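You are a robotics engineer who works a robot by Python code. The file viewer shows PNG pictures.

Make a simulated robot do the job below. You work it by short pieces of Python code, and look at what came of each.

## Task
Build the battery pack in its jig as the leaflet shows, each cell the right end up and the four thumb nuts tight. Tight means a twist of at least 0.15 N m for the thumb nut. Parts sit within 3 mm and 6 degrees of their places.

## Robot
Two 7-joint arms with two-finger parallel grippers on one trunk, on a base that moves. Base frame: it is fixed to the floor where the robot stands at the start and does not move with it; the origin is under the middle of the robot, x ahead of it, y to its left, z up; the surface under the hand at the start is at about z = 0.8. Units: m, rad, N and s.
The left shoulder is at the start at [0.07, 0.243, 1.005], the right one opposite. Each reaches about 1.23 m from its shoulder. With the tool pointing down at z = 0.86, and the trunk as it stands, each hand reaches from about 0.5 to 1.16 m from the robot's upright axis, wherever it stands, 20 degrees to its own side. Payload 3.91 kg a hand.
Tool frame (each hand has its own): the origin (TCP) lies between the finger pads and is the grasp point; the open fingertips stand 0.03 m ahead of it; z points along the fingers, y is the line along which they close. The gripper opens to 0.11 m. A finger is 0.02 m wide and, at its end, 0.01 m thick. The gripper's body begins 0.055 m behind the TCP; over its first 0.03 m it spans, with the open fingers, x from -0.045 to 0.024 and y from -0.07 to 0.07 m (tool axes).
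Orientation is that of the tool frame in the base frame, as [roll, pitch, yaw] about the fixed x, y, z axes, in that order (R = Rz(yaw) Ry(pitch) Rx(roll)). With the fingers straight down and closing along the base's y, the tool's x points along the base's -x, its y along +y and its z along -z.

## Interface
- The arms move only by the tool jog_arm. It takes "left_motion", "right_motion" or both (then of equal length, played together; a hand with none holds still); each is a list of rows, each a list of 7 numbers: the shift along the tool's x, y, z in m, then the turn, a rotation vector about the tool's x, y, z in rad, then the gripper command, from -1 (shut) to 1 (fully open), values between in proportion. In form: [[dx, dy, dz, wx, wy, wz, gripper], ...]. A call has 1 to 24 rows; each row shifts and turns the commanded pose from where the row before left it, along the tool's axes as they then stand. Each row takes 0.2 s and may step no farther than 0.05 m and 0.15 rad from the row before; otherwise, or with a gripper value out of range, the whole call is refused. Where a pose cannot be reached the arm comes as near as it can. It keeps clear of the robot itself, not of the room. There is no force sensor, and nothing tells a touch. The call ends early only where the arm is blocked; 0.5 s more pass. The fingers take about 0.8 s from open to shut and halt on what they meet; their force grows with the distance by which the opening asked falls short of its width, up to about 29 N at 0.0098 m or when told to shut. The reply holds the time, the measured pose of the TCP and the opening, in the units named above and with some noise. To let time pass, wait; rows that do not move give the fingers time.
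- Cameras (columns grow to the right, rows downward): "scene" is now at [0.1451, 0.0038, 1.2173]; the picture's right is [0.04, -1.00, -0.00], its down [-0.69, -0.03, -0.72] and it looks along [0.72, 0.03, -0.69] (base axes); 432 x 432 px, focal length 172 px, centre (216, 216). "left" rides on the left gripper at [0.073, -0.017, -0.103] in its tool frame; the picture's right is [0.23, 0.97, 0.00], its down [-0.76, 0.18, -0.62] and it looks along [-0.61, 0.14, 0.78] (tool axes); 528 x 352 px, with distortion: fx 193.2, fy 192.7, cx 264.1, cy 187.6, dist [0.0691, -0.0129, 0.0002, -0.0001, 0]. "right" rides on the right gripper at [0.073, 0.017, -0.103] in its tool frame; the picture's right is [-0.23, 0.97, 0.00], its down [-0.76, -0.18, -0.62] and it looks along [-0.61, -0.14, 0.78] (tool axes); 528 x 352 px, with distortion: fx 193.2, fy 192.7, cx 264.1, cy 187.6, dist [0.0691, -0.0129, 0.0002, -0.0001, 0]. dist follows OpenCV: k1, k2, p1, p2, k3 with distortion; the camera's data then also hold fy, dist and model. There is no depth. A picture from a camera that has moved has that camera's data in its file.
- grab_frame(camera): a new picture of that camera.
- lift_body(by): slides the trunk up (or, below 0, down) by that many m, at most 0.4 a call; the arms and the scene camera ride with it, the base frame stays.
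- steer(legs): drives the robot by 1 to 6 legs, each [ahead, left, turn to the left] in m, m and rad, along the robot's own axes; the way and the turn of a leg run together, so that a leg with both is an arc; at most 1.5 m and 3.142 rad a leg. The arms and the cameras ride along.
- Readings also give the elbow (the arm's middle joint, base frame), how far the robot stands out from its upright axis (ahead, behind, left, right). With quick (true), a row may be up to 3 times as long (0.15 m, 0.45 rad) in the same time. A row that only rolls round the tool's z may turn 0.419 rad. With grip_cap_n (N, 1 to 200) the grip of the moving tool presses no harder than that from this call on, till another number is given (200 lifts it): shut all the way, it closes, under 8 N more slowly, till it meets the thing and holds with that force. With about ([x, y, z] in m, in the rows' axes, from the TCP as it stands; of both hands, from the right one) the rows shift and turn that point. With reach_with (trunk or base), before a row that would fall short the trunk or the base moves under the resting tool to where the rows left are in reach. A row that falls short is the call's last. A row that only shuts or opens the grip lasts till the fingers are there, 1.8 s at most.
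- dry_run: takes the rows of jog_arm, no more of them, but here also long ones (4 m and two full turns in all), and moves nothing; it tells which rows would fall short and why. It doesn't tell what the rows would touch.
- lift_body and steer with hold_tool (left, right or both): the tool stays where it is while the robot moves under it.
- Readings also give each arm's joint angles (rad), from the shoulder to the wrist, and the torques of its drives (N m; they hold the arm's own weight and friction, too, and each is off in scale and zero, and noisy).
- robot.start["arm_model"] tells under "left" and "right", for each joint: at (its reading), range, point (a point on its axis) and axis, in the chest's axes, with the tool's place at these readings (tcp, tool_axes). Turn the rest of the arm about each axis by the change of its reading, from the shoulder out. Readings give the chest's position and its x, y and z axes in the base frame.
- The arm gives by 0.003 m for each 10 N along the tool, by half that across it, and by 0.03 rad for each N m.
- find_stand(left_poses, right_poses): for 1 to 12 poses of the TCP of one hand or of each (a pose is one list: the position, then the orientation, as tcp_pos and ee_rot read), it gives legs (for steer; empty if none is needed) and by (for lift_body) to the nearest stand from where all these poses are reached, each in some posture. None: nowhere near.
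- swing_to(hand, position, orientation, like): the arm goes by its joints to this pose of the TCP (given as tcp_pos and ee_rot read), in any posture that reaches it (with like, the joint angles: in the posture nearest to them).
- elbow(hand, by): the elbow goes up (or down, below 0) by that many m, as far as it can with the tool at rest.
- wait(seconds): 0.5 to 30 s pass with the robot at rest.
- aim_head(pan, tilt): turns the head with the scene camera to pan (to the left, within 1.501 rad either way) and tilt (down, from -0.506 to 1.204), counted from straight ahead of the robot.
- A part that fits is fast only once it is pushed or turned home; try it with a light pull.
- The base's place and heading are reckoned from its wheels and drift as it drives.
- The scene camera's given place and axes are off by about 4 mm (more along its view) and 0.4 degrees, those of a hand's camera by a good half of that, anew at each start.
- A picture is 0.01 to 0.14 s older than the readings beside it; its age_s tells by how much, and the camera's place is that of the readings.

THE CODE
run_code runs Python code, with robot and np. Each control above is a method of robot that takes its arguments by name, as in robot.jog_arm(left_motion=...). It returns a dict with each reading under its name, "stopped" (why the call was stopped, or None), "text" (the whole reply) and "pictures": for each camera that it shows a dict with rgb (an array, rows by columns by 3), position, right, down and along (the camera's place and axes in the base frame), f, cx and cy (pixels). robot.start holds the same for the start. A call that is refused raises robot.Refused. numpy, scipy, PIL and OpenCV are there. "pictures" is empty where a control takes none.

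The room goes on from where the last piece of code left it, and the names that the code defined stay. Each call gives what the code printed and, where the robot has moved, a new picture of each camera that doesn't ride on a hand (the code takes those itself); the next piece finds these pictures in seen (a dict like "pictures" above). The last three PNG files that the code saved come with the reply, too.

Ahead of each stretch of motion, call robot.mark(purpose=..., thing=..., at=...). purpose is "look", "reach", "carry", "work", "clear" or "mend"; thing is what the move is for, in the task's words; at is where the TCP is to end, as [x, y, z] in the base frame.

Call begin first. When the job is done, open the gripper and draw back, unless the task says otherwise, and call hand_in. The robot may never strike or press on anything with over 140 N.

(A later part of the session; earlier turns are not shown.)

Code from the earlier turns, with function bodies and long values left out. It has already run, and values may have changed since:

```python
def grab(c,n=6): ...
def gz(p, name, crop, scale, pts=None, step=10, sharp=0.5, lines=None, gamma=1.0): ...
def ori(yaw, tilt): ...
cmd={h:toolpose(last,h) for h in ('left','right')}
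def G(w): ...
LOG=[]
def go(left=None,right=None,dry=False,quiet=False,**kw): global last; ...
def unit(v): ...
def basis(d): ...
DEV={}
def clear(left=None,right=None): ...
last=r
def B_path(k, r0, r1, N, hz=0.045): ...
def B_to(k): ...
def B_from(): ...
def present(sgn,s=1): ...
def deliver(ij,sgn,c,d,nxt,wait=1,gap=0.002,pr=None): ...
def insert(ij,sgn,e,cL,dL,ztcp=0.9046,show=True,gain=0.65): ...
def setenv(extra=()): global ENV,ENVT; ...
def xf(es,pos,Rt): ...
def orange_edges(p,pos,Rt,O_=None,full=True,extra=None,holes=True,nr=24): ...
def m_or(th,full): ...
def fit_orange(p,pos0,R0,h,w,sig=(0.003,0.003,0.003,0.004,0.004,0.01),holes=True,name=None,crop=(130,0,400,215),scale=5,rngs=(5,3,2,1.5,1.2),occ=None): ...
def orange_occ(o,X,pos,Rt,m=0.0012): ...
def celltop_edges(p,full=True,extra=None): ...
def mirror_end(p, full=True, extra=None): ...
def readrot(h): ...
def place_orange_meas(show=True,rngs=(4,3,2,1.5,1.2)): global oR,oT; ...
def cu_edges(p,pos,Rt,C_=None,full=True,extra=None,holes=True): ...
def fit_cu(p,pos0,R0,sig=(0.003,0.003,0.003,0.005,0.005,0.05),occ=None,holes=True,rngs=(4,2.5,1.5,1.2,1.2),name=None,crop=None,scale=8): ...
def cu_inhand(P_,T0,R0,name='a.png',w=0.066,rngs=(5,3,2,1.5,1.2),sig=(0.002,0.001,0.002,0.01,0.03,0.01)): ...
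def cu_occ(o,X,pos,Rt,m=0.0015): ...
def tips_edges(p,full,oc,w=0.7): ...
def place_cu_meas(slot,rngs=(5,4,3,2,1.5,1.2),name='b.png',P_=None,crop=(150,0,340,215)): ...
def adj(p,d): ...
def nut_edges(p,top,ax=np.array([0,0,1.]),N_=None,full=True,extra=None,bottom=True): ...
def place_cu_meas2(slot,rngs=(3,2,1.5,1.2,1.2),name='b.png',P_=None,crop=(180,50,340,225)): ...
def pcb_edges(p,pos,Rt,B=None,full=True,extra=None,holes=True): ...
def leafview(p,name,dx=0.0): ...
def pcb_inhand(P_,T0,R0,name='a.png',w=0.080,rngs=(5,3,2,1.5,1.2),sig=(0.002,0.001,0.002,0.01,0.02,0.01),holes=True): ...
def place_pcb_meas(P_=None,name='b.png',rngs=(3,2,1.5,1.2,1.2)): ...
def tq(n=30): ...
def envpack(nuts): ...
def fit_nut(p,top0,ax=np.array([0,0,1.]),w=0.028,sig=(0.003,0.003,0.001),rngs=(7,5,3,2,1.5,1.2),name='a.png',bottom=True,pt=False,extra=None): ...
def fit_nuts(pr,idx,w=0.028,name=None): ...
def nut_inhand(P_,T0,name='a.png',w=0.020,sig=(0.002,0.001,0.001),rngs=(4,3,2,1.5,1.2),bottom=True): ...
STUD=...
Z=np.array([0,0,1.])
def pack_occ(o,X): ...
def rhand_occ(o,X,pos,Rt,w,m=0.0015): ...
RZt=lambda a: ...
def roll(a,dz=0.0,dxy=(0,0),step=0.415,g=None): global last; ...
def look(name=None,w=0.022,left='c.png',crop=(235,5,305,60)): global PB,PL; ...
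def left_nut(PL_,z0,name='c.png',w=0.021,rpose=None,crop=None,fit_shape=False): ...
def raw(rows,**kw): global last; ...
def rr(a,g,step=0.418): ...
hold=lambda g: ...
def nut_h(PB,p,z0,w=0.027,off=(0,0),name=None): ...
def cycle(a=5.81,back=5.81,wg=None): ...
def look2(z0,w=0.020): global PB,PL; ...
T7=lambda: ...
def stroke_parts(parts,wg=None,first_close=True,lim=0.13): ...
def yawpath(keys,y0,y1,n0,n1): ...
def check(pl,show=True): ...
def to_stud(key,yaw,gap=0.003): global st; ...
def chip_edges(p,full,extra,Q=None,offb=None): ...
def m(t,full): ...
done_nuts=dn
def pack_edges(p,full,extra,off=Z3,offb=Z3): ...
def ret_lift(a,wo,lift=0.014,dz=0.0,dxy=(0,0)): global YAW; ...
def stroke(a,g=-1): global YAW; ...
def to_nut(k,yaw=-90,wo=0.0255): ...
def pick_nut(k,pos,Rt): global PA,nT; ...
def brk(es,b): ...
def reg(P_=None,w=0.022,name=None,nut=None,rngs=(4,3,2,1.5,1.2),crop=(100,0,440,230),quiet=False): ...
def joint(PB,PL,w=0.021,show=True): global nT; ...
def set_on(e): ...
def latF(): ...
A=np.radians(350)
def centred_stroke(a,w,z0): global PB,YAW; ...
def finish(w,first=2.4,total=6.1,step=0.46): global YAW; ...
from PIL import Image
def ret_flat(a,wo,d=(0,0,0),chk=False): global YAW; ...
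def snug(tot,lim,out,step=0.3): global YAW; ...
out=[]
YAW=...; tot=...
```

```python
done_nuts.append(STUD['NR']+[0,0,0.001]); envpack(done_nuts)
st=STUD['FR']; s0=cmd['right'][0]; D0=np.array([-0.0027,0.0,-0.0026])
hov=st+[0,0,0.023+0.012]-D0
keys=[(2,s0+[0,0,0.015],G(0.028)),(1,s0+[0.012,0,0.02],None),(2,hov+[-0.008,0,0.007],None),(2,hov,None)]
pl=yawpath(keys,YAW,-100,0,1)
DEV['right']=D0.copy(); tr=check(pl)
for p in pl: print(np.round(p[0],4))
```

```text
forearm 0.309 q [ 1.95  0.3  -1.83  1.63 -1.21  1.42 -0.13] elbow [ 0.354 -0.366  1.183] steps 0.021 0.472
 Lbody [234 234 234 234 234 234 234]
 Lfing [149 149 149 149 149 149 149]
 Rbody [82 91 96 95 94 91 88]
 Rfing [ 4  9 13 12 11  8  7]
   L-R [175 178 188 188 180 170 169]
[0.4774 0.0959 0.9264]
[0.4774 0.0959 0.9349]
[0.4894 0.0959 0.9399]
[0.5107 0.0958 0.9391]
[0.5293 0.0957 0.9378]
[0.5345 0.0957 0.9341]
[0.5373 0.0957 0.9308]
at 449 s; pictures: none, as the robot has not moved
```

```python
pl=yawpath(keys,YAW,-112,0,1)
robot.mark(purpose='reach',thing='thumb nut',at=[float(v) for v in st+[0,0,0.024]])
raw(hold(G(0.028)))
go(right=pl,quick=True); YAW=-112; DEV['right']=D0.copy()
PB=grab('right',10); p,pos,Rt=reg(PB,w=0.028,nut=st+[0,0,0.0015],name='a.png')
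gz(PB,'b.png',(215,105,315,190),10,gamma=0.7)
```

```text
t450.0 right [0.4743 0.098  0.9202] dev mm [-3.1  2.1  0.3] mrad [ 6.5  1.  -6. ] w 0.0279 q [ 2.25  0.2  -2.18  1.79 -0.93  1.07  2.23] tau [46.96  3.67 15.26 -8.52  0.06  0.37 -0.36]
t451.9 right [0.5359 0.0969 0.9301] dev mm [-1.4  1.2 -0.7] mrad [ 1.4 -4.5  1.2] w 0.0279 q [ 1.98  0.29 -1.87  1.65 -1.19  1.37  0.07] tau [51.93  1.93 19.33 -6.5   0.02  0.44 -0.24]
  fit n 133 mad 0.13 {'bx': (8, 0.1, 0.1), 'bx-1': (20, 0.03, 0.04), 'bx1': (20, 0.12, 0.12), 'by': (5, -0.13, 0.13), 'by1': (7, 0.15, 0.15), 'chx': (21, -0.14, 0.14), 'chy': (42, 0.07, 0.16), 'screw': (10, -0.19, 0.19)}
   dev [-2.24  0.02 -1.61] mrad [-2.3 -2.5  2.7] brk [-0.   0.3  1.3] | tcp-stud [ 0.51 -0.04 12.99] | held nut top-stud [ 1.27  1.7  13.66]
at 452 s; pictures: scene, a.png, b.png
```

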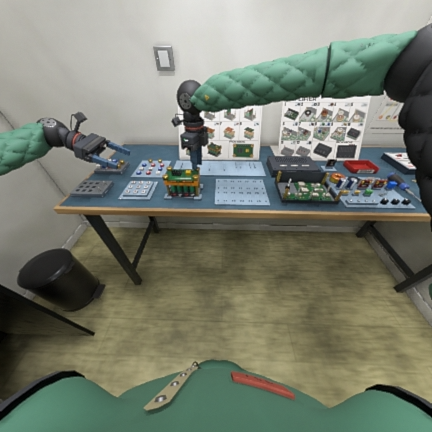

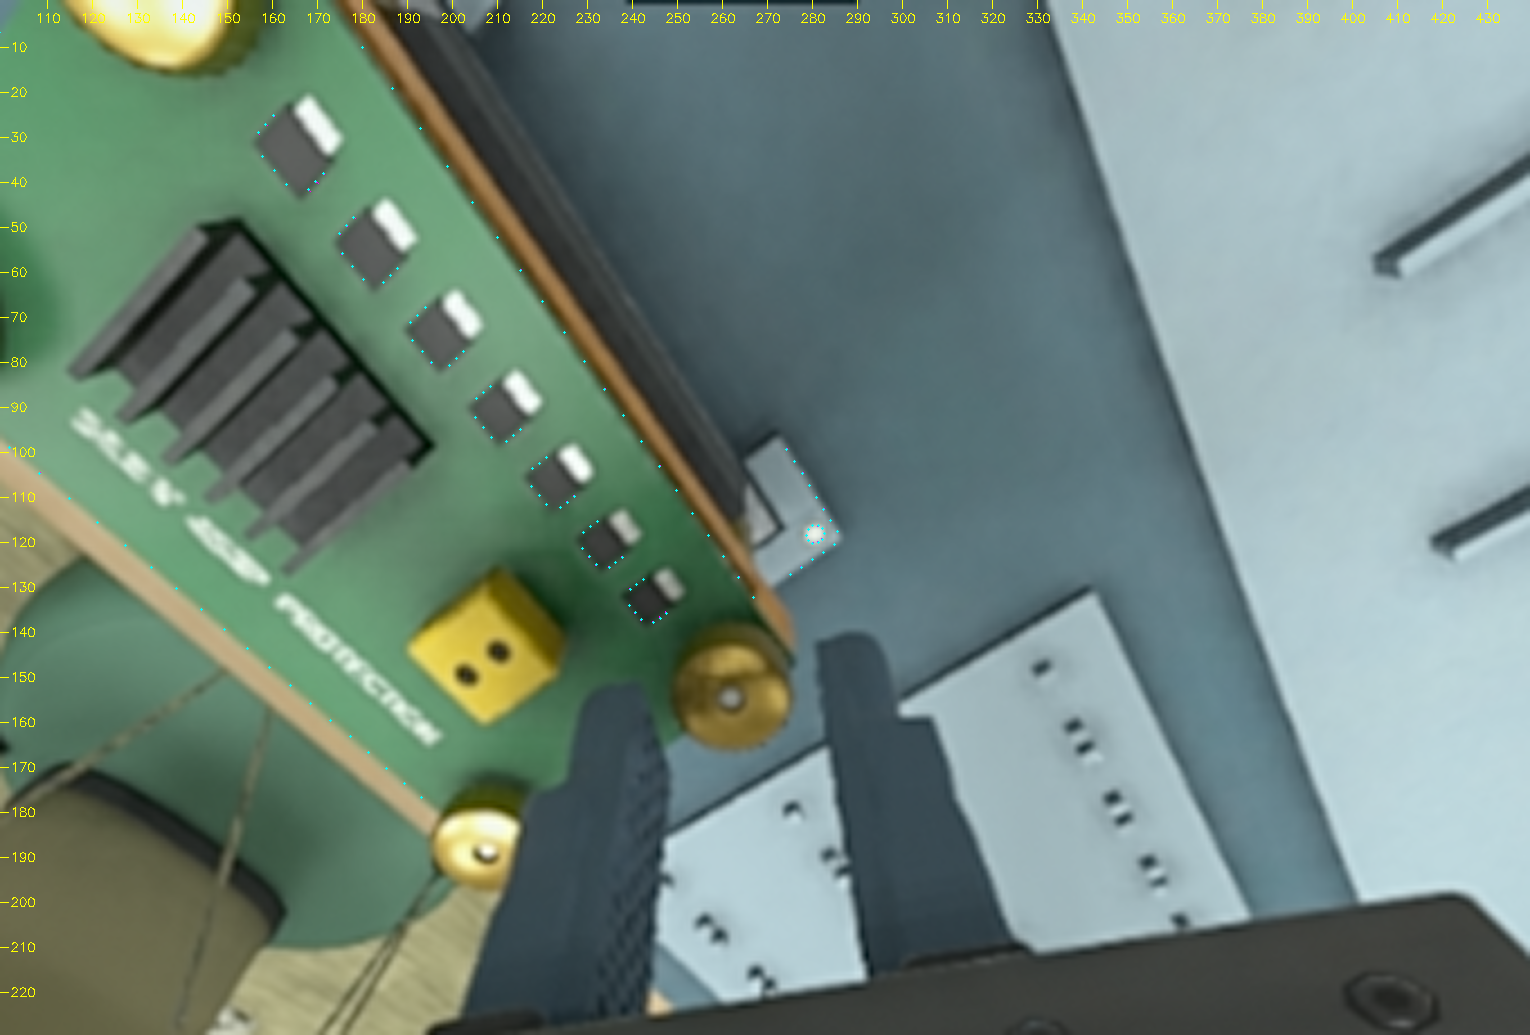

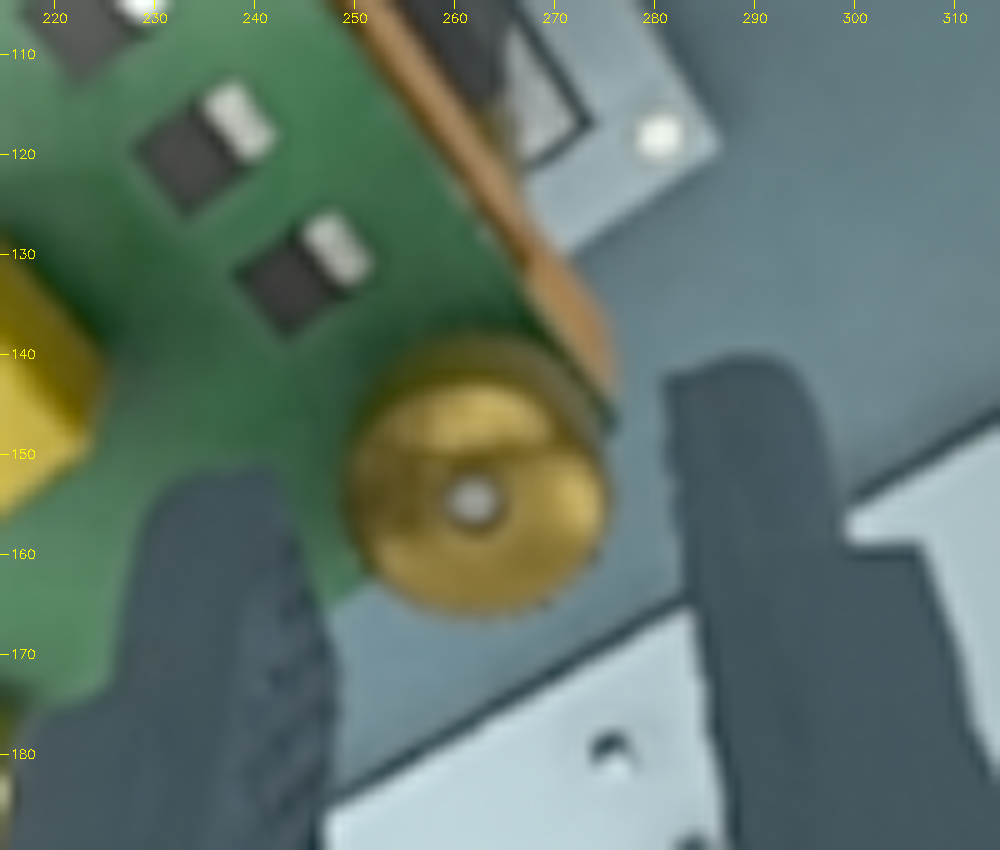

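```python
go(right=[(3,cmd['right'][0]+[-0.0002,0,-0.0122],None,None)])
robot.mark(purpose='work',thing='thumb nut',at=[float(v) for v in st+[0,0,0.024]])
raw(hold(-1)); out=[(0,last['right_grip_width'],round(T7(),2))]; tot=0
for i in range(5):
    raw(rr(0.28,-1,0.28)); YAW-=np.degrees(0.28); tot+=0.28
    out.append((round(tot,2),last['right_grip_width'],round(T7(),2)))
    if out[-1][2]+out[-2][2]>=0.44: break
print(out)
```

```text
t452.8 right [0.5357 0.0954 0.9198] dev mm [-1.4 -0.3  1.2] mrad [ 3.2  2.6 -2.8] w 0.0279 q [ 1.97  0.29 -1.88  1.65 -1.2   1.36  0.08] tau [53.45  0.39 19.79 -5.97  0.03  0.36 -0.33]
t453.3 right [0.5357 0.0965 0.9193] dev mm [-1.4  0.8  0.7] mrad [ 3.2  2.6 -2.8] w 0.0197 q [ 1.97  0.29 -1.88  1.65 -1.2   1.36  0.08] tau [52.63  0.83 18.28 -6.56 -0.29  0.25 -0.33]
t454.0 right [0.5357 0.0968 0.9192] dev mm [-1.4  1.1  0.6] mrad [ 2.  -2.3  8.2] w 0.0197 q [ 1.99  0.28 -1.9   1.65 -1.18  1.34  0.34] tau [52.56  2.39 18.84 -7.74 -0.47  0.11 -0.16]
t454.6 right [0.5359 0.0967 0.9192] dev mm [-1.2  1.   0.6] mrad [3.1 3.5 6.2] w 0.0197 q [ 2.02  0.27 -1.94  1.65 -1.15  1.31  0.61] tau [51.22  1.18 18.24 -6.23  0.14  0.16 -0.18]
t455.3 right [0.536  0.0966 0.9192] dev mm [-1.1  0.9  0.6] mrad [3.  2.2 9.2] w 0.0197 q [ 2.04  0.26 -1.96  1.65 -1.13  1.29  0.87] tau [50.97  1.21 17.84 -6.36  0.26  0.3  -0.14]
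t456.0 right [0.536  0.0964 0.9191] dev mm [-1.1  0.7  0.5] mrad [7.4 2.5 6.2] w 0.0197 q [ 2.07  0.25 -2.01  1.65 -1.09  1.25  1.14] tau [51.05  1.26 16.49 -7.55  0.12  0.8  -0.15]
t456.7 right [0.536  0.0964 0.919 ] dev mm [-1.1  0.7  0.4] mrad [3.  1.4 3.2] w 0.0198 q [ 2.1   0.24 -2.04  1.65 -1.06  1.23  1.41] tau [49.9  -0.24 17.97 -7.12  0.41 -0.28 -0.09]
[(0, 0.0197, -0.03), (0.28, 0.0197, 0.14), (0.56, 0.0197, 0.12), (0.84, 0.0197, 0.16), (1.12, 0.0197, 0.15), (1.4, 0.0198, 0.21)]
at 457 s; pictures: scene
```

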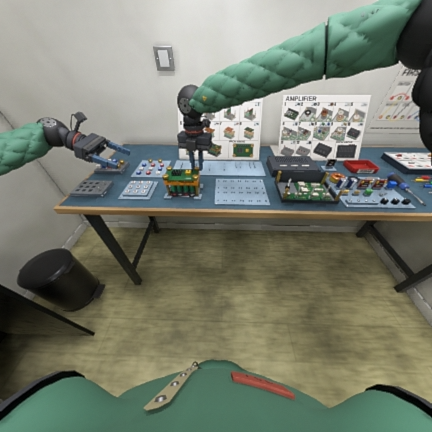

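```python
out=[]
for i in range(5):
    raw(rr(0.28,-1,0.28)); YAW-=np.degrees(0.28); tot+=0.28
    out.append((round(tot,2),last['right_grip_width'],round(T7(),2)))
    if out[-1][1]>=0.0203 or out[-1][2]>=0.26: break
print(out,last['right_joint angles'][6],YAW)
```

```text
t457.2 right [0.5359 0.0964 0.919 ] dev mm [-1.2  0.7  0.4] mrad [-3.1  3.9  5.2] w 0.0202 q [ 2.12  0.22 -2.08  1.65 -1.03  1.21  1.67] tau [49.94  0.41 17.99 -7.86  0.44 -0.44 -0.08]
t457.9 right [0.5335 0.0979 0.9173] dev mm [-3.6  2.2 -1.3] mrad [ 0.3  2.5 -2.8] w 0.0209 q [ 2.15  0.2  -2.13  1.65 -0.99  1.17  1.93] tau [49.24  2.45 16.15 -9.2  -0.17 -0.5  -0.24]
[(1.68, 0.0202, 0.22), (1.96, 0.0209, 0.06)] 1.934 -224.29972784564126
at 458 s; pictures: scene
```

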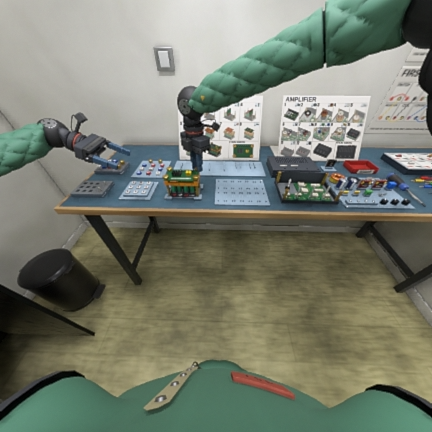

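```python
prev=None
for c,r in LOG:
    p=np.array(r['right_tcp_pos'])
    near=[k for k in STUD if np.linalg.norm(p[:2]-STUD[k][:2])<0.006 and p[2]<0.925]
    if near and r['time_s']>250:
        print(near[0],r['time_s'],'w',r['right_grip_width'],'q7',r['right_joint angles'][6],'yaw',r['right_ee_rot'][2],'T',round(r['right_joint torques'][6]+0.3,2),'t56',r['right_joint torques'][4:6],'t1',r['right_joint torques'][0])
```

```text
FR 252.1 w 0.0271 q7 -2.841 yaw -2.134 T 0.09 t56 [0.13, 0.54] t1 55.16
FR 256.0 w 0.02 q7 2.609 yaw -1.667 T 0.04 t56 [0.16, 0.44] t1 48.39
FR 259.7 w 0.0268 q7 -2.843 yaw -2.129 T 0.03 t56 [0.19, 0.47] t1 54.57
FR 263.6 w 0.0196 q7 2.669 yaw -1.667 T 0.02 t56 [0.28, -0.15] t1 50.12
FR 267.7 w 0.0266 q7 -2.836 yaw -2.134 T 0.0 t56 [0.11, 0.49] t1 54.07
FR 271.8 w 0.0198 q7 2.686 yaw -1.662 T -0.09 t56 [0.07, 0.44] t1 51.63
FR 276.1 w 0.0267 q7 -2.833 yaw -2.14 T 0.03 t56 [0.05, 0.39] t1 54.1
FR 278.6 w 0.02 q7 0.016 yaw 1.239 T 0.08 t56 [0.26, -0.2] t1 53.15
FR 280.7 w 0.0203 q7 2.702 yaw -1.673 T -0.11 t56 [-0.16, 1.07] t1 50.47
FR 281.5 w 0.0201 q7 2.793 yaw -1.78 T -0.1 t56 [-0.13, 0.96] t1 49.89
FR 282.0 w 0.0194 q7 2.794 yaw -1.782 T -0.09 t56 [0.12, 0.47] t1 49.13
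FR 283.0 w 0.0196 q7 2.887 yaw -1.894 T 0.18 t56 [0.27, 0.39] t1 49.42
FR 283.8 w 0.0262 q7 2.896 yaw -1.905 T 0.02 t56 [0.17, 0.52] t1 48.02
FR 285.0 w 0.0262 q7 1.808 yaw -0.652 T -0.03 t56 [0.19, 0.54] t1 50.33
FR 286.1 w 0.0208 q7 1.939 yaw -0.796 T 0.06 t56 [0.28, 0.65] t1 51.21
FR 286.9 w 0.0199 q7 2.08 yaw -0.953 T -0.12 t56 [0.07, 0.5] t1 52.08
FR 288.3 w 0.0193 q7 2.213 yaw -1.104 T 0.04 t56 [-0.13, 0.45] t1 55.08
FR 289.1 w 0.0198 q7 2.339 yaw -1.247 T 0.17 t56 [0.16, 0.47] t1 55.22
FR 290.5 w 0.0276 q7 2.339 yaw -1.249 T 0.02 t56 [0.12, 0.38] t1 49.65
NL 299.8 w 0.021 q7 -2.885 yaw -1.937 T 0.02 t56 [-0.16, 0.66] t1 52.92
NL 300.4 w 0.021 q7 -2.883 yaw -1.937 T -0.04 t56 [-0.17, 0.75] t1 49.69
NL 303.9 w 0.021 q7 2.731 yaw -1.754 T -0.06 t56 [-0.83, 0.65] t1 43.3
NL 304.7 w 0.0257 q7 2.737 yaw -1.754 T -0.05 t56 [0.04, 0.42] t1 43.9
NL 308.5 w 0.0257 q7 -2.937 yaw -1.879 T 0.04 t56 [0.08, 0.4] t1 53.06
NL 312.6 w 0.0193 q7 2.779 yaw -1.747 T 0.02 t56 [-0.45, 1.09] t1 47.06
NL 313.3 w 0.0255 q7 2.78 yaw -1.747 T -0.02 t56 [0.03, 0.57] t1 44.03
NL 317.1 w 0.0255 q7 -2.932 yaw -1.883 T -0.02 t56 [0.18, 0.5] t1 53.39
NL 321.7 w 0.0192 q7 2.834 yaw -1.741 T -0.04 t56 [0.2, 0.4] t1 49.17
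NL 323.3 w 0.0254 q7 2.831 yaw -1.742 T 0.03 t56 [0.06, 0.44] t1 44.62
NL 327.2 w 0.0254 q7 -2.927 yaw -1.883 T 0.03 t56 [0.14, 0.38] t1 53.72
NL 331.1 w 0.0198 q7 2.887 yaw -1.744 T 0.1 t56 [-0.34, 0.86] t1 47.8
NL 332.8 w 0.0257 q7 2.143 yaw -0.877 T 0.05 t56 [0.12, 0.42] t1 48.73
NL 334.0 w 0.0196 q7 2.292 yaw -1.044 T -0.17 t56 [0.18, 0.32] t1 47.92
NL 334.7 w 0.0196 q7 2.484 yaw -1.264 T -0.01 t56 [0.15, 0.27] t1 46.46
NL 335.4 w 0.0196 q7 2.693 yaw -1.51 T -0.04 t56 [0.19, 0.29] t1 47.29
NL 336.1 w 0.0196 q7 2.864 yaw -1.712 T -0.03 t56 [0.27, 0.43] t1 46.75
NL 336.9 w 0.0256 q7 2.864 yaw -1.714 T -0.03 t56 [0.09, 0.37] t1 45.88
NL 339.3 w 0.0256 q7 -0.009 yaw 1.428 T 0.01 t56 [0.17, 0.39] t1 52.16
NL 340.5 w 0.0197 q7 0.412 yaw 0.993 T -0.06 t56 [-0.45, -0.32] t1 50.55
NL 341.3 w 0.0197 q7 0.838 yaw 0.548 T 0.1 t56 [-0.49, 0.15] t1 51.34
NL 342.1 w 0.0195 q7 1.251 yaw 0.11 T 0.11 t56 [-0.6, 0.88] t1 51.64
NL 342.9 w 0.0195 q7 1.655 yaw -0.324 T 0.17 t56 [-0.33, 0.99] t1 49.23
NL 343.7 w 0.0195 q7 2.056 yaw -0.766 T 0.21 t56 [-0.47, 1.15] t1 49.74
NL 344.5 w 0.0196 q7 2.447 yaw -1.205 T 0.23 t56 [0.07, 1.61] t1 48.56
NL 345.4 w 0.0208 q7 2.829 yaw -1.652 T 0.14 t56 [-0.02, 0.46] t1 48.4
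NL 346.1 w 0.0258 q7 2.829 yaw -1.652 T -0.06 t56 [0.13, 0.46] t1 46.36
FL 356.8 w 0.0209 q7 -2.88 yaw -2.06 T -0.03 t56 [0.21, 0.46] t1 55.21
FL 357.5 w 0.0209 q7 -2.878 yaw -2.059 T -0.07 t56 [0.45, 1.04] t1 49.9
FL 360.8 w 0.0209 q7 2.82 yaw -1.88 T -0.03 t56 [0.28, -0.02] t1 44.44
FL 361.6 w 0.026 q7 2.826 yaw -1.881 T -0.05 t56 [0.12, 0.4] t1 47.87
FL 365.4 w 0.026 q7 -2.878 yaw -2.057 T 0.02 t56 [0.11, 0.43] t1 55.45
FL 369.3 w 0.0196 q7 2.866 yaw -1.887 T -0.05 t56 [0.16, 0.27] t1 48.51
FL 370.1 w 0.0256 q7 2.864 yaw -1.886 T -0.05 t56 [0.11, 0.46] t1 48.69
FL 373.9 w 0.0256 q7 -2.876 yaw -2.057 T -0.01 t56 [0.04, 0.35] t1 54.89
FL 378.0 w 0.0195 q7 2.909 yaw -1.888 T -0.02 t56 [0.28, 0.46] t1 48.3
FL 378.8 w 0.0256 q7 2.908 yaw -1.888 T -0.03 t56 [0.06, 0.5] t1 49.38
FL 382.6 w 0.0256 q7 -2.875 yaw -2.056 T 0.02 t56 [0.2, 0.39] t1 54.92
FL 386.5 w 0.0197 q7 2.939 yaw -1.886 T 0.03 t56 [-0.23, 0.42] t1 50.45
FL 387.5 w 0.0255 q7 2.939 yaw -1.889 T -0.02 t56 [0.16, 0.53] t1 49.4
FL 391.3 w 0.0255 q7 -2.875 yaw -2.055 T -0.01 t56 [0.06, 0.45] t1 55.83
FL 393.4 w 0.0203 q7 -0.506 yaw 1.829 T 0.06 t56 [0.49, 0.37] t1 53.75
FL 394.7 w 0.0203 q7 -0.051 yaw 1.365 T 0.01 t56 [0.09, 0.44] t1 58.98
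FL 395.5 w 0.0203 q7 0.389 yaw 0.907 T 0.16 t56 [-0.03, 0.67] t1 59.28
FL 396.5 w 0.0209 q7 0.834 yaw 0.447 T 0.13 t56 [0.02, 0.31] t1 57.77
FL 397.1 w 0.0209 q7 1.045 yaw 0.224 T 0.03 t56 [-0.03, 0.21] t1 55.67
FL 397.6 w 0.0202 q7 1.258 yaw 0.001 T -0.09 t56 [-0.06, 0.95] t1 55.47
FL 398.3 w 0.0193 q7 1.457 yaw -0.209 T 0.18 t56 [-0.04, 0.4] t1 54.46
FL 398.9 w 0.0193 q7 1.66 yaw -0.432 T 0.19 t56 [0.26, 0.28] t1 54.95
FL 399.5 w 0.0193 q7 1.861 yaw -0.646 T 0.21 t56 [0.07, 0.33] t1 55.45
FL 400.1 w 0.0194 q7 2.063 yaw -0.866 T 0.26 t56 [0.17, 0.17] t1 55.48
FL 401.6 w 0.0256 q7 2.075 yaw -0.877 T -0.02 t56 [0.09, 0.42] t1 52.31
NR 412.0 w 0.021 q7 -2.73 yaw -2.131 T -0.1 t56 [-0.57, 0.94] t1 47.54
NR 415.5 w 0.021 q7 2.974 yaw -1.959 T -0.09 t56 [-0.58, 0.01] t1 42.54
NR 416.2 w 0.0271 q7 2.974 yaw -1.961 T 0.04 t56 [0.07, 0.38] t1 44.57
NR 419.6 w 0.0271 q7 -2.733 yaw -2.129 T 0.09 t56 [0.16, 0.42] t1 52.04
NR 423.5 w 0.0198 q7 3.0 yaw -1.96 T -0.08 t56 [-0.32, 1.37] t1 48.81
NR 424.1 w 0.0263 q7 2.993 yaw -1.956 T 0.0 t56 [0.24, 0.5] t1 43.72
NR 427.5 w 0.0263 q7 -2.731 yaw -2.127 T 0.12 t56 [0.27, 0.52] t1 51.75
NR 431.4 w 0.0197 q7 3.023 yaw -1.96 T 0.04 t56 [0.06, 1.57] t1 47.1
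NR 432.2 w 0.0262 q7 3.023 yaw -1.958 T -0.05 t56 [0.05, 0.54] t1 45.2
NR 435.7 w 0.0262 q7 -2.728 yaw -2.13 T 0.07 t56 [0.09, 0.49] t1 51.45
NR 439.6 w 0.0191 q7 3.019 yaw -1.96 T -0.07 t56 [-0.2, 0.79] t1 47.09
NR 440.3 w 0.0264 q7 3.021 yaw -1.962 T -0.03 t56 [0.09, 0.55] t1 44.53
NR 443.5 w 0.0264 q7 -2.126 yaw -2.736 T 0.06 t56 [0.26, 0.37] t1 51.45
NR 446.1 w 0.0196 q7 0.705 yaw 0.638 T 0.21 t56 [0.26, -0.24] t1 48.43
NR 446.8 w 0.0196 q7 1.011 yaw 0.32 T 0.19 t56 [0.17, 0.42] t1 50.21
NR 447.5 w 0.0196 q7 1.321 yaw -0.011 T 0.16 t56 [0.26, 0.02] t1 49.47
NR 448.1 w 0.0197 q7 1.625 yaw -0.342 T 0.21 t56 [-0.21, -0.28] t1 49.23
NR 448.7 w 0.0198 q7 1.929 yaw -0.669 T 0.22 t56 [-0.17, -0.2] t1 49.57
NR 449.4 w 0.0211 q7 2.229 yaw -1.01 T 0.08 t56 [-0.08, -0.33] t1 49.45
NR 450.0 w 0.0279 q7 2.229 yaw -1.013 T -0.06 t56 [0.06, 0.37] t1 46.96
FR 452.8 w 0.0279 q7 0.075 yaw 1.184 T -0.03 t56 [0.03, 0.36] t1 53.45
FR 453.3 w 0.0197 q7 0.077 yaw 1.184 T -0.03 t56 [-0.29, 0.25] t1 52.63
FR 454.0 w 0.0197 q7 0.34 yaw 0.915 T 0.14 t56 [-0.47, 0.11] t1 52.56
FR 454.6 w 0.0197 q7 0.606 yaw 0.633 T 0.12 t56 [0.14, 0.16] t1 51.22
FR 455.3 w 0.0197 q7 0.874 yaw 0.356 T 0.16 t56 [0.26, 0.3] t1 50.97
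FR 456.0 w 0.0197 q7 1.138 yaw 0.073 T 0.15 t56 [0.12, 0.8] t1 51.05
FR 456.7 w 0.0198 q7 1.408 yaw -0.21 T 0.21 t56 [0.41, -0.28] t1 49.9
FR 457.2 w 0.0202 q7 1.669 yaw -0.488 T 0.22 t56 [0.44, -0.44] t1 49.94
FR 457.9 w 0.0209 q7 1.934 yaw -0.776 T 0.06 t56 [-0.17, -0.5] t1 49.24
at 458 s; pictures: none, as the robot has not moved
```

```python
st=STUD['NL']; s0=cmd['right'][0]; D0=np.array([-0.0024,0.0,-0.0020])
hov=st+[0,0,0.023+0.013]-D0; u=unit((hov-s0)*[1,1,0])
keys=[(2,s0+[0,0,0.018],G(0.027)),(1,s0+u*0.014+[0,0,0.027],None),(3,hov-u*0.014+[0,0,0.012],G(0.0255)),(2,hov,None)]
pl=yawpath(keys,YAW,-70,0,1)
Dk=DEV['right'].copy(); DEV['right']=D0.copy(); tr=check(pl)
for p in pl: print(np.round(p[0],4))
# the way down and a turn with shut fingers
dn=[(hov-Z*0.0122,ori(y,0),G(w)) for y,w in [(-70,0.0255),(-90,0.02),(-110,0.02),(-130,0.02),(-150,0.02),(-170,0.02)]]
envpack([n for n in done_nuts if np.linalg.norm(n[:2]-st[:2])>0.01]); clear(None,dn); envpack(done_nuts); DEV['right']=Dk
```

```text
forearm 0.313 q [ 1.9   0.14 -1.73  1.62 -1.23  1.45 -0.49] elbow [ 0.372 -0.281  1.169] steps 0.038 0.46
 Lbody [234 234 234 234 234 234 234 234]
 Lfing [149 149 149 149 149 149 149 149]
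 Rbody [ 83  93 102 102 101 100  94  88]
 Rfing [ 4 12 19 17 16 15 11  7]
   L-R [177 187 175 154 121  96  84  76]
[0.5371 0.0957 0.9261]
[0.5371 0.0957 0.9366]
[0.5304 0.108  0.9456]
[0.5153 0.1355 0.9452]
[0.4971 0.1689 0.9444]
[0.4837 0.1934 0.9432]
[0.4794 0.2013 0.937 ]
[0.477  0.2057 0.9312]
 Lbody [234 234 234 234 234 234]
 Lfing [150 150 150 150 150 150]
 Rbody [76 76 76 76 76 76]
 Rfing [5 5 3 5 5 3]
   L-R [66 70 83 82 73 77]
at 458 s; pictures: none, as the robot has not moved
```

```python
keys=[(2,s0+[0,0,0.018],G(0.027)),(1,s0+u*0.014+[0,0,0.027],None),(4,hov-u*0.014+[0,0,0.012],G(0.0255)),(2,hov,None)]
pl=yawpath(keys,YAW,-70,0,1)
robot.mark(purpose='reach',thing='thumb nut',at=[float(v) for v in st+[0,0,0.024]])
raw(hold(G(0.027)))
go(right=pl,quick=True); YAW=-70; DEV['right']=D0.copy()
PB=grab('right',10); p,pos,Rt=reg(PB,w=0.0255,nut=st+[0,0,0.0015],name='a.png')
gz(PB,'b.png',(215,105,315,190),10,gamma=0.7)
```

```text
t458.7 right [0.5352 0.0972 0.9187] dev mm [-1.9  1.5  0.1] mrad [-1.7 -2.6 -4.8] w 0.0267 q [ 2.16  0.2  -2.13  1.65 -0.99  1.16  1.94] tau [51.15  3.09 16.88 -8.29  0.03  0.42 -0.39]
t461.0 right [0.4749 0.2073 0.9319] dev mm [-2.1  1.6  0.7] mrad [5.5 2.4 4.1] w 0.026 q [ 1.92  0.14 -1.75  1.63 -1.24  1.42 -0.49] tau [51.18  3.61 20.2  -5.42  0.17  0.31 -0.27]
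  fit n 67 mad 0.11 {'bx': (16, 0.02, 0.05), 'bx-1': (1, 0.03, 0.03), 'bx1': (4, 0.13, 0.13), 'by': (16, 0.11, 0.11), 'by1': (8, 0.09, 0.09), 'chy': (2, 0.39, 0.39), 'screw': (20, -0.03, 0.14)}
   dev [-1.9  -0.57 -1.26] mrad [ 0.5 -0.1  1.3] brk [-0.1 -0.1 -2. ] | tcp-stud [ 0.5  -0.56 13.74] | held nut top-stud [-0.09  1.24 14.42]
at 461 s; pictures: scene, a.png, b.png
```

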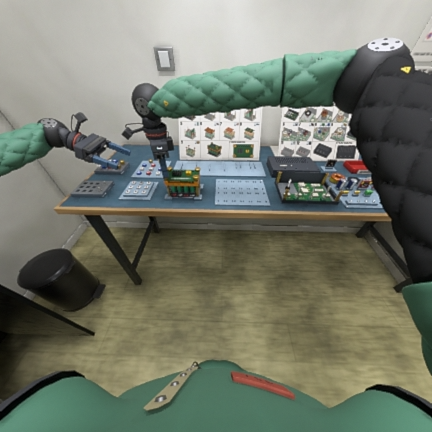

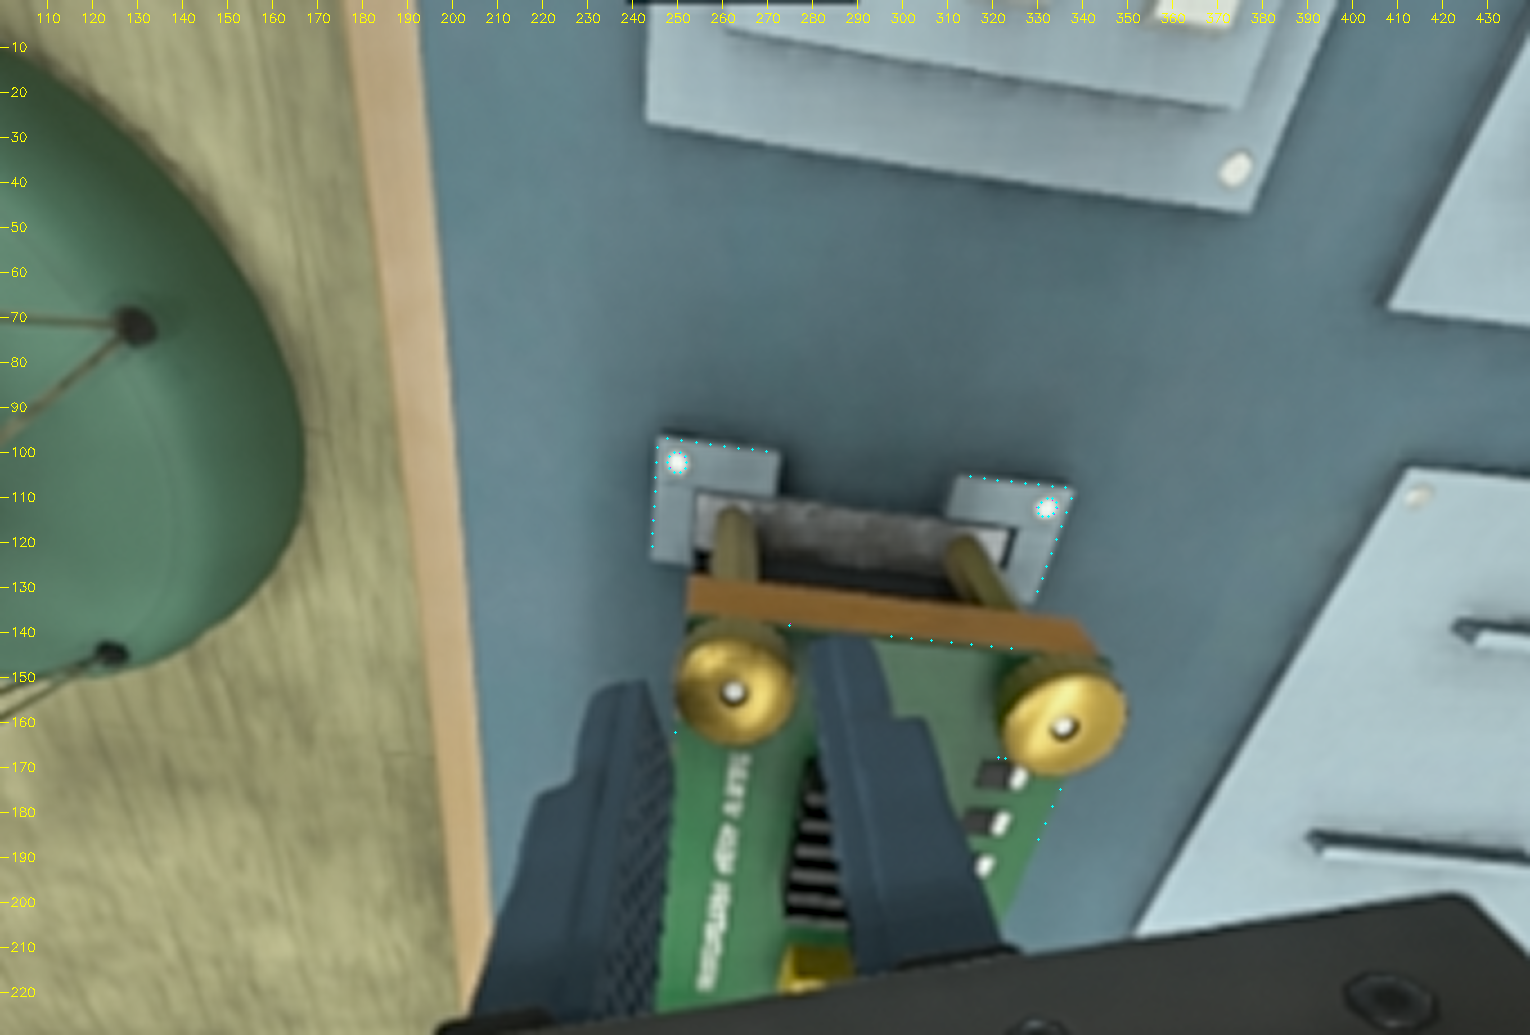

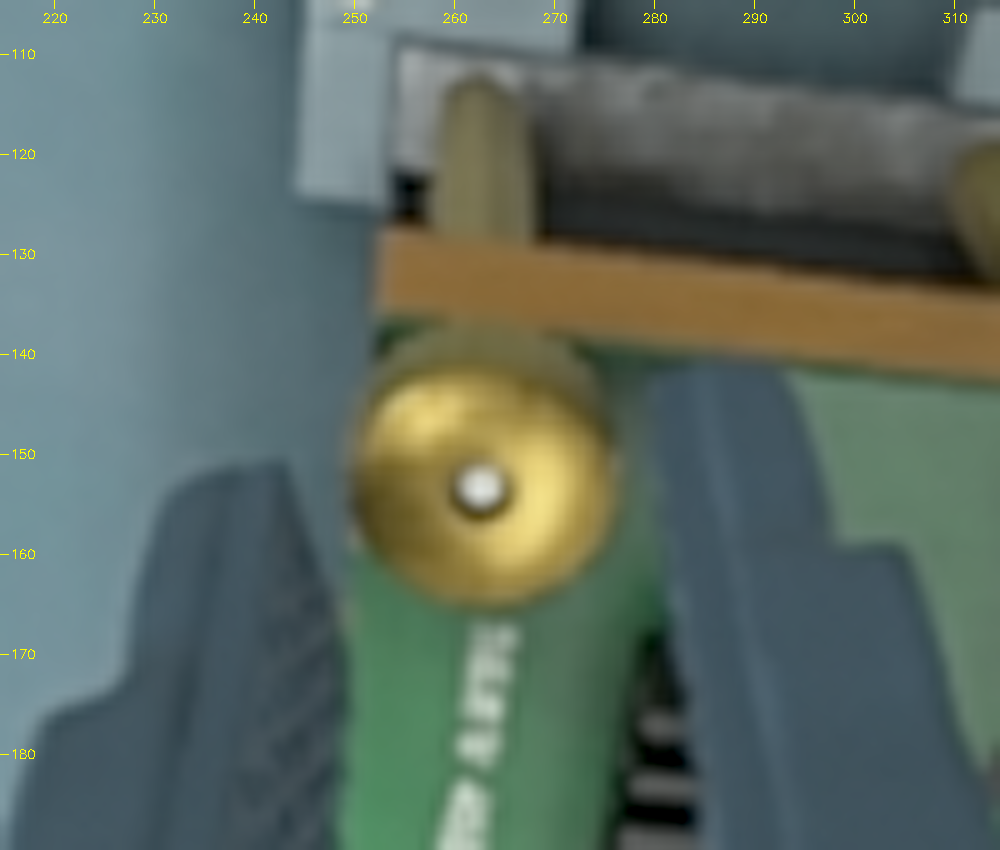

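```python
def Tavg(n=8):
    v=[];w=[]
    for i in range(n):
        r=robot.grab_frame(camera='right')
        if 'right_joint torques' not in r: return None
        v.append(r['right_joint torques'][6]+0.3); w.append(r['right_grip_width'])
    return round(np.mean(v),3),round(np.std(v),3),round(np.mean(w),4)
go(right=[(3,cmd['right'][0]+[-0.0002,0.0004,-0.0129],None,None)]); print(Tavg())
robot.mark(purpose='work',thing='thumb nut',at=[float(v) for v in st+[0,0,0.024]])
raw(hold(-1)+rr(0.15,-1)); YAW-=np.degrees(0.15); print(T7(),Tavg())
```

```text
t461.9 right [0.4754 0.2065 0.9188] dev mm [-1.4  0.4  0.5] mrad [4.5 2.3 1.1] w 0.026 q [ 1.9   0.14 -1.76  1.64 -1.25  1.41 -0.48] tau [52.64  2.81 20.16 -5.24  0.09  0.39 -0.27]
None
t463.1 right [0.4749 0.2063 0.9191] dev mm [-1.9  0.2  0.8] mrad [4.4 3.5 8.1] w 0.0206 q [ 1.91  0.14 -1.77  1.64 -1.24  1.4  -0.35] tau [51.86  3.24 18.96 -4.88  0.12  0.3  -0.07]
0.22999999999999998 None
at 463 s; pictures: scene
```

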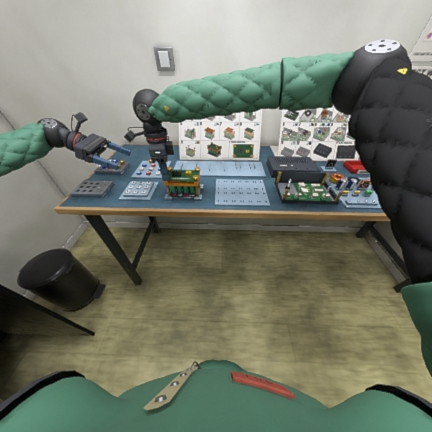

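```python
r=robot.dry_run(right_motion=[[0,0,-0.01,0,0,0,-1]]); print([k for k in r]); 
if 'right_joint torques' in r: print(r['right_joint torques'][6]+0.3)
else:
    last=robot.wait(seconds=0.5); print(T7(),last['right_grip_width'])
s0=cmd['right'][0]
end=np.array([0.47,-0.03,0.99])
keys=[(2,s0+[0,0,0.022],G(0.0255)),(2,s0+[0,-0.02,0.065],G(0.06)),(6,end,G(0.1))]
pl=yawpath(keys,YAW,-90,2,0); tr=check(pl)
print(robot.start['right_tcp_pos'],robot.start['right_ee_rot'])
```

```text
['stopped', 'text', 'every row is in reach', 'pictures']
0.24 0.0205
forearm 0.314 q [ 2.03  0.56 -1.78  1.89 -1.18  1.5  -0.3 ] elbow [ 0.292 -0.497  1.201] steps 0.046 0.03
 Lbody [234 234 234 234 234 234 234 234 234 234]
 Lfing [149 149 149 149 149 149 149 149 149 149]
 Rbody [ 84  98 121 141 143 144 147 152 164 175]
 Rfing [  5  15  37  56  58  62  62  81 108 127]
   L-R [ 76  87 111 133 152 181 218 256 288 307]
[0.6651, -0.1855, 1.1154] [-3.141, -0.001, -3.141]
at 464 s; pictures: scene
```

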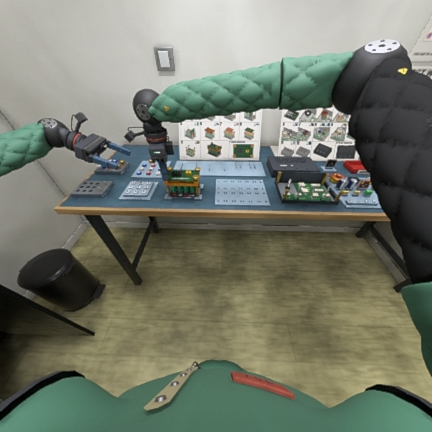

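```python
robot.mark(purpose='clear',thing='battery pack',at=[float(v) for v in end])
raw(hold(G(0.0255)))
go(right=pl); YAW=-90
PL=grab('left',16); PS=grab('scene',16); PR=grab('right',8)
gz(PL,'a.png',(205,10,335,155),8)
gz(PS,'b.png',(55,85,432,225),4.2)
Image.fromarray(np.clip(PL['rgb'],0,255).astype(np.uint8)).resize((1320,880),Image.LANCZOS).save('c.png')
```

```text
t464.6 right [0.4751 0.2061 0.9187] dev mm [-1.7 -0.   0.4] mrad [0.7 1.8 3.1] w 0.0254 q [ 1.91  0.14 -1.77  1.64 -1.24  1.4  -0.34] tau [52.23  3.18 20.09 -5.25  0.13  0.41 -0.29]
t467.2 right [ 0.4672 -0.0289  0.9888] dev mm [-2.8  1.1 -1.2] mrad [-0.  -2.6 -3.8] w 0.1 q [ 2.02  0.56 -1.77  1.9  -1.21  1.48 -0.28] tau [47.   -3.2  19.2  -5.64  0.1   0.54 -0.33]
at 467 s; pictures: scene, a.png, b.png, c.png
```

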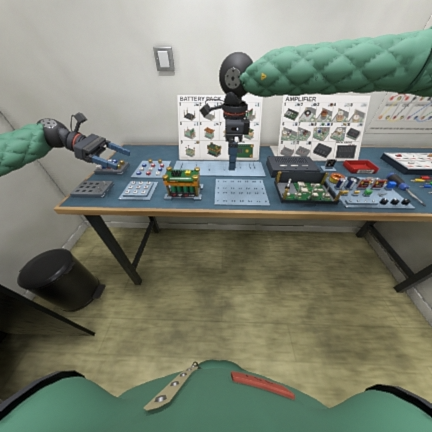

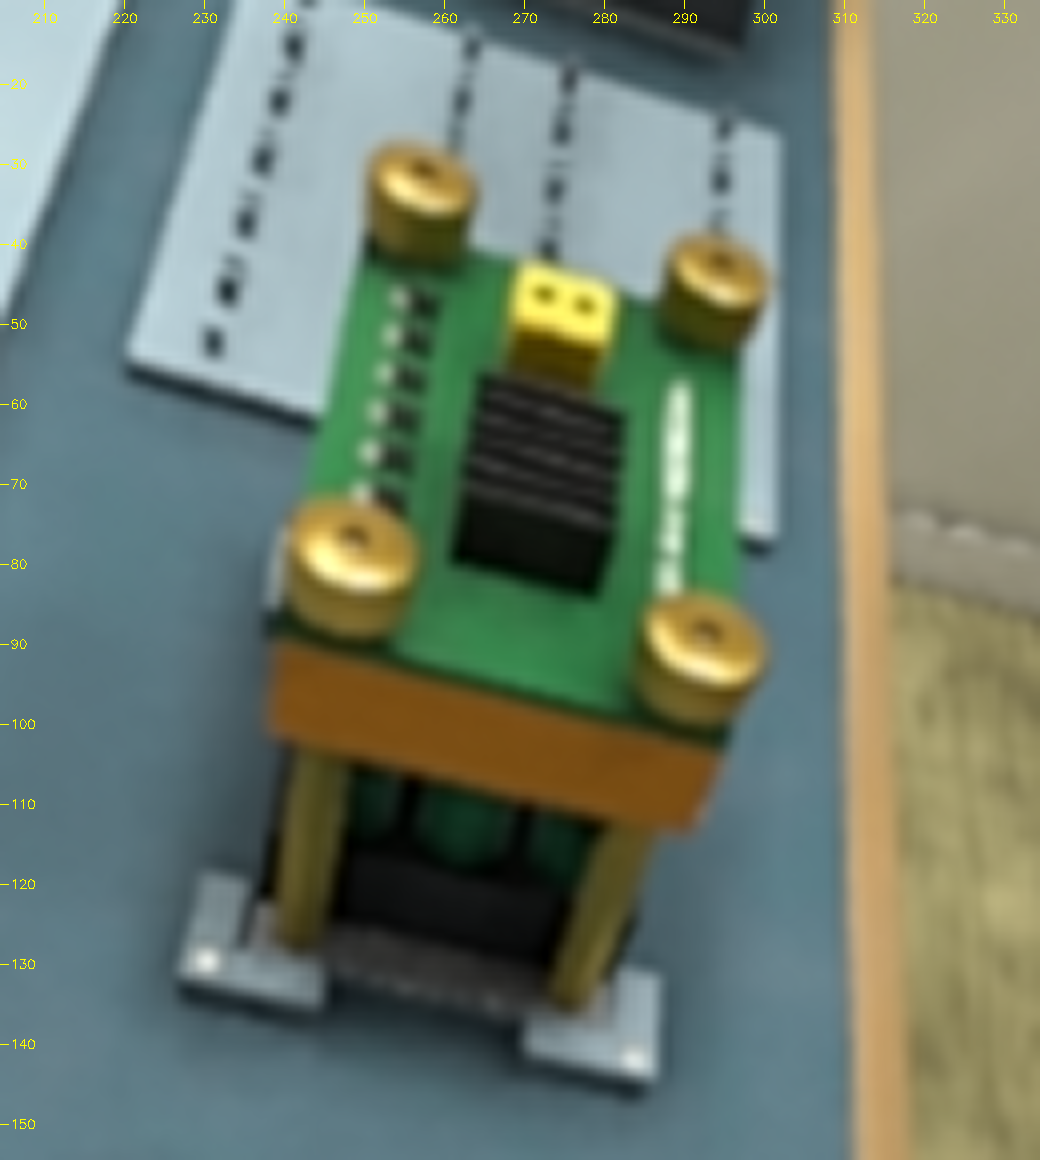

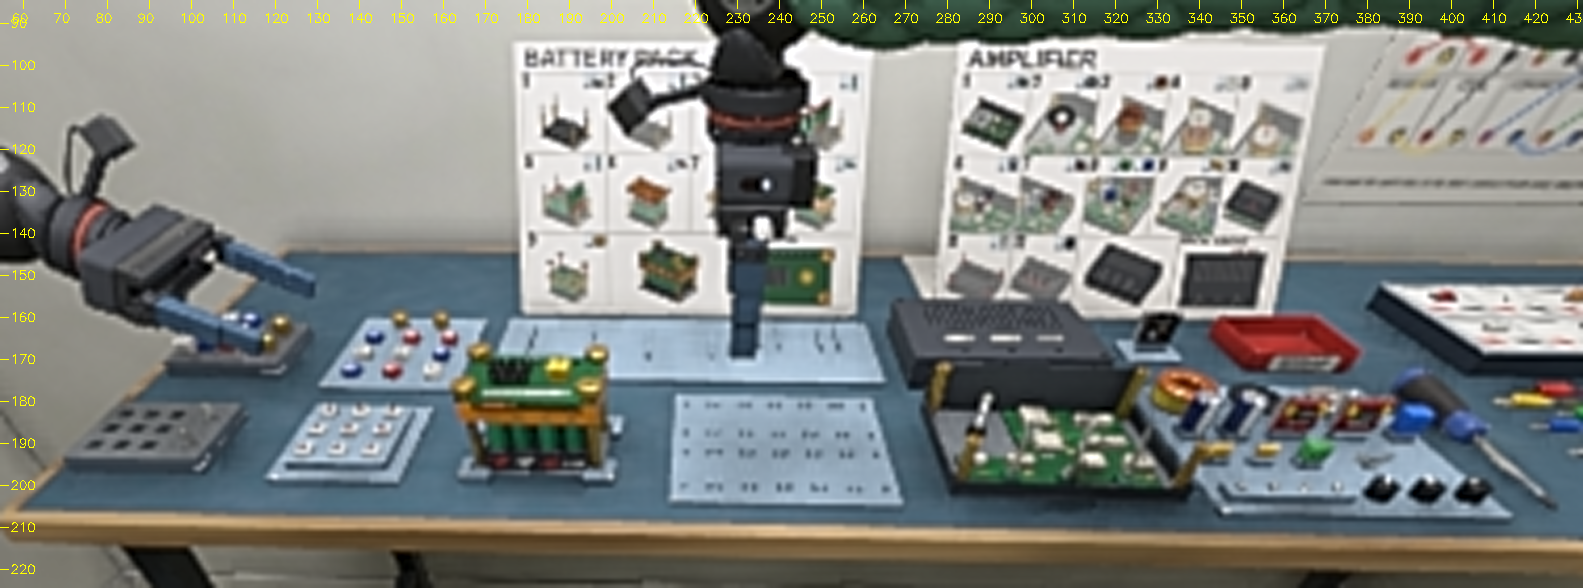

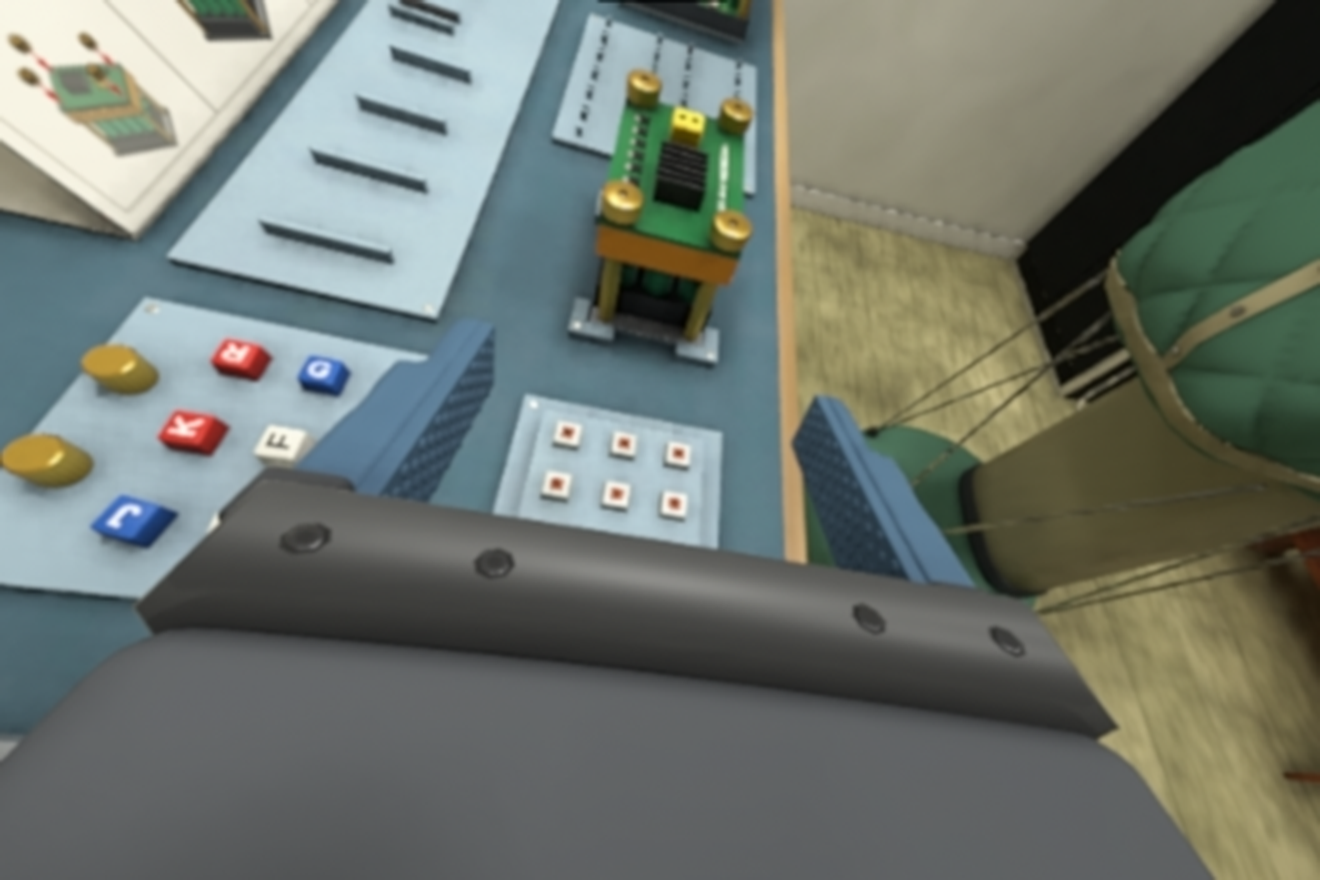

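```python
import cv2
P0=robot.start['pictures']['scene']
def topview(P,z=0.81,s=900):
    xs=np.arange(0.95,0.33,-1/s); ys=np.arange(0.62,-0.85,-1/s); Y,X=np.meshgrid(ys,xs)
    Q=np.stack([X,Y,np.full_like(X,z)],-1)-np.array(P['position'])
    d=Q@np.array(P['along']); u=Q@np.array(P['right'])/d*P['f']+P['cx']; v=Q@np.array(P['down'])/d*P['f']+P['cy']
    return cv2.remap(np.clip(np.asarray(P['rgb']),0,255).astype(np.uint8),u.astype(np.float32),v.astype(np.float32),cv2.INTER_CUBIC)
Image.fromarray(np.vstack([topview(P0),topview(PS)])).save('a.png')
```

```text
at 467 s; pictures: a.png
```

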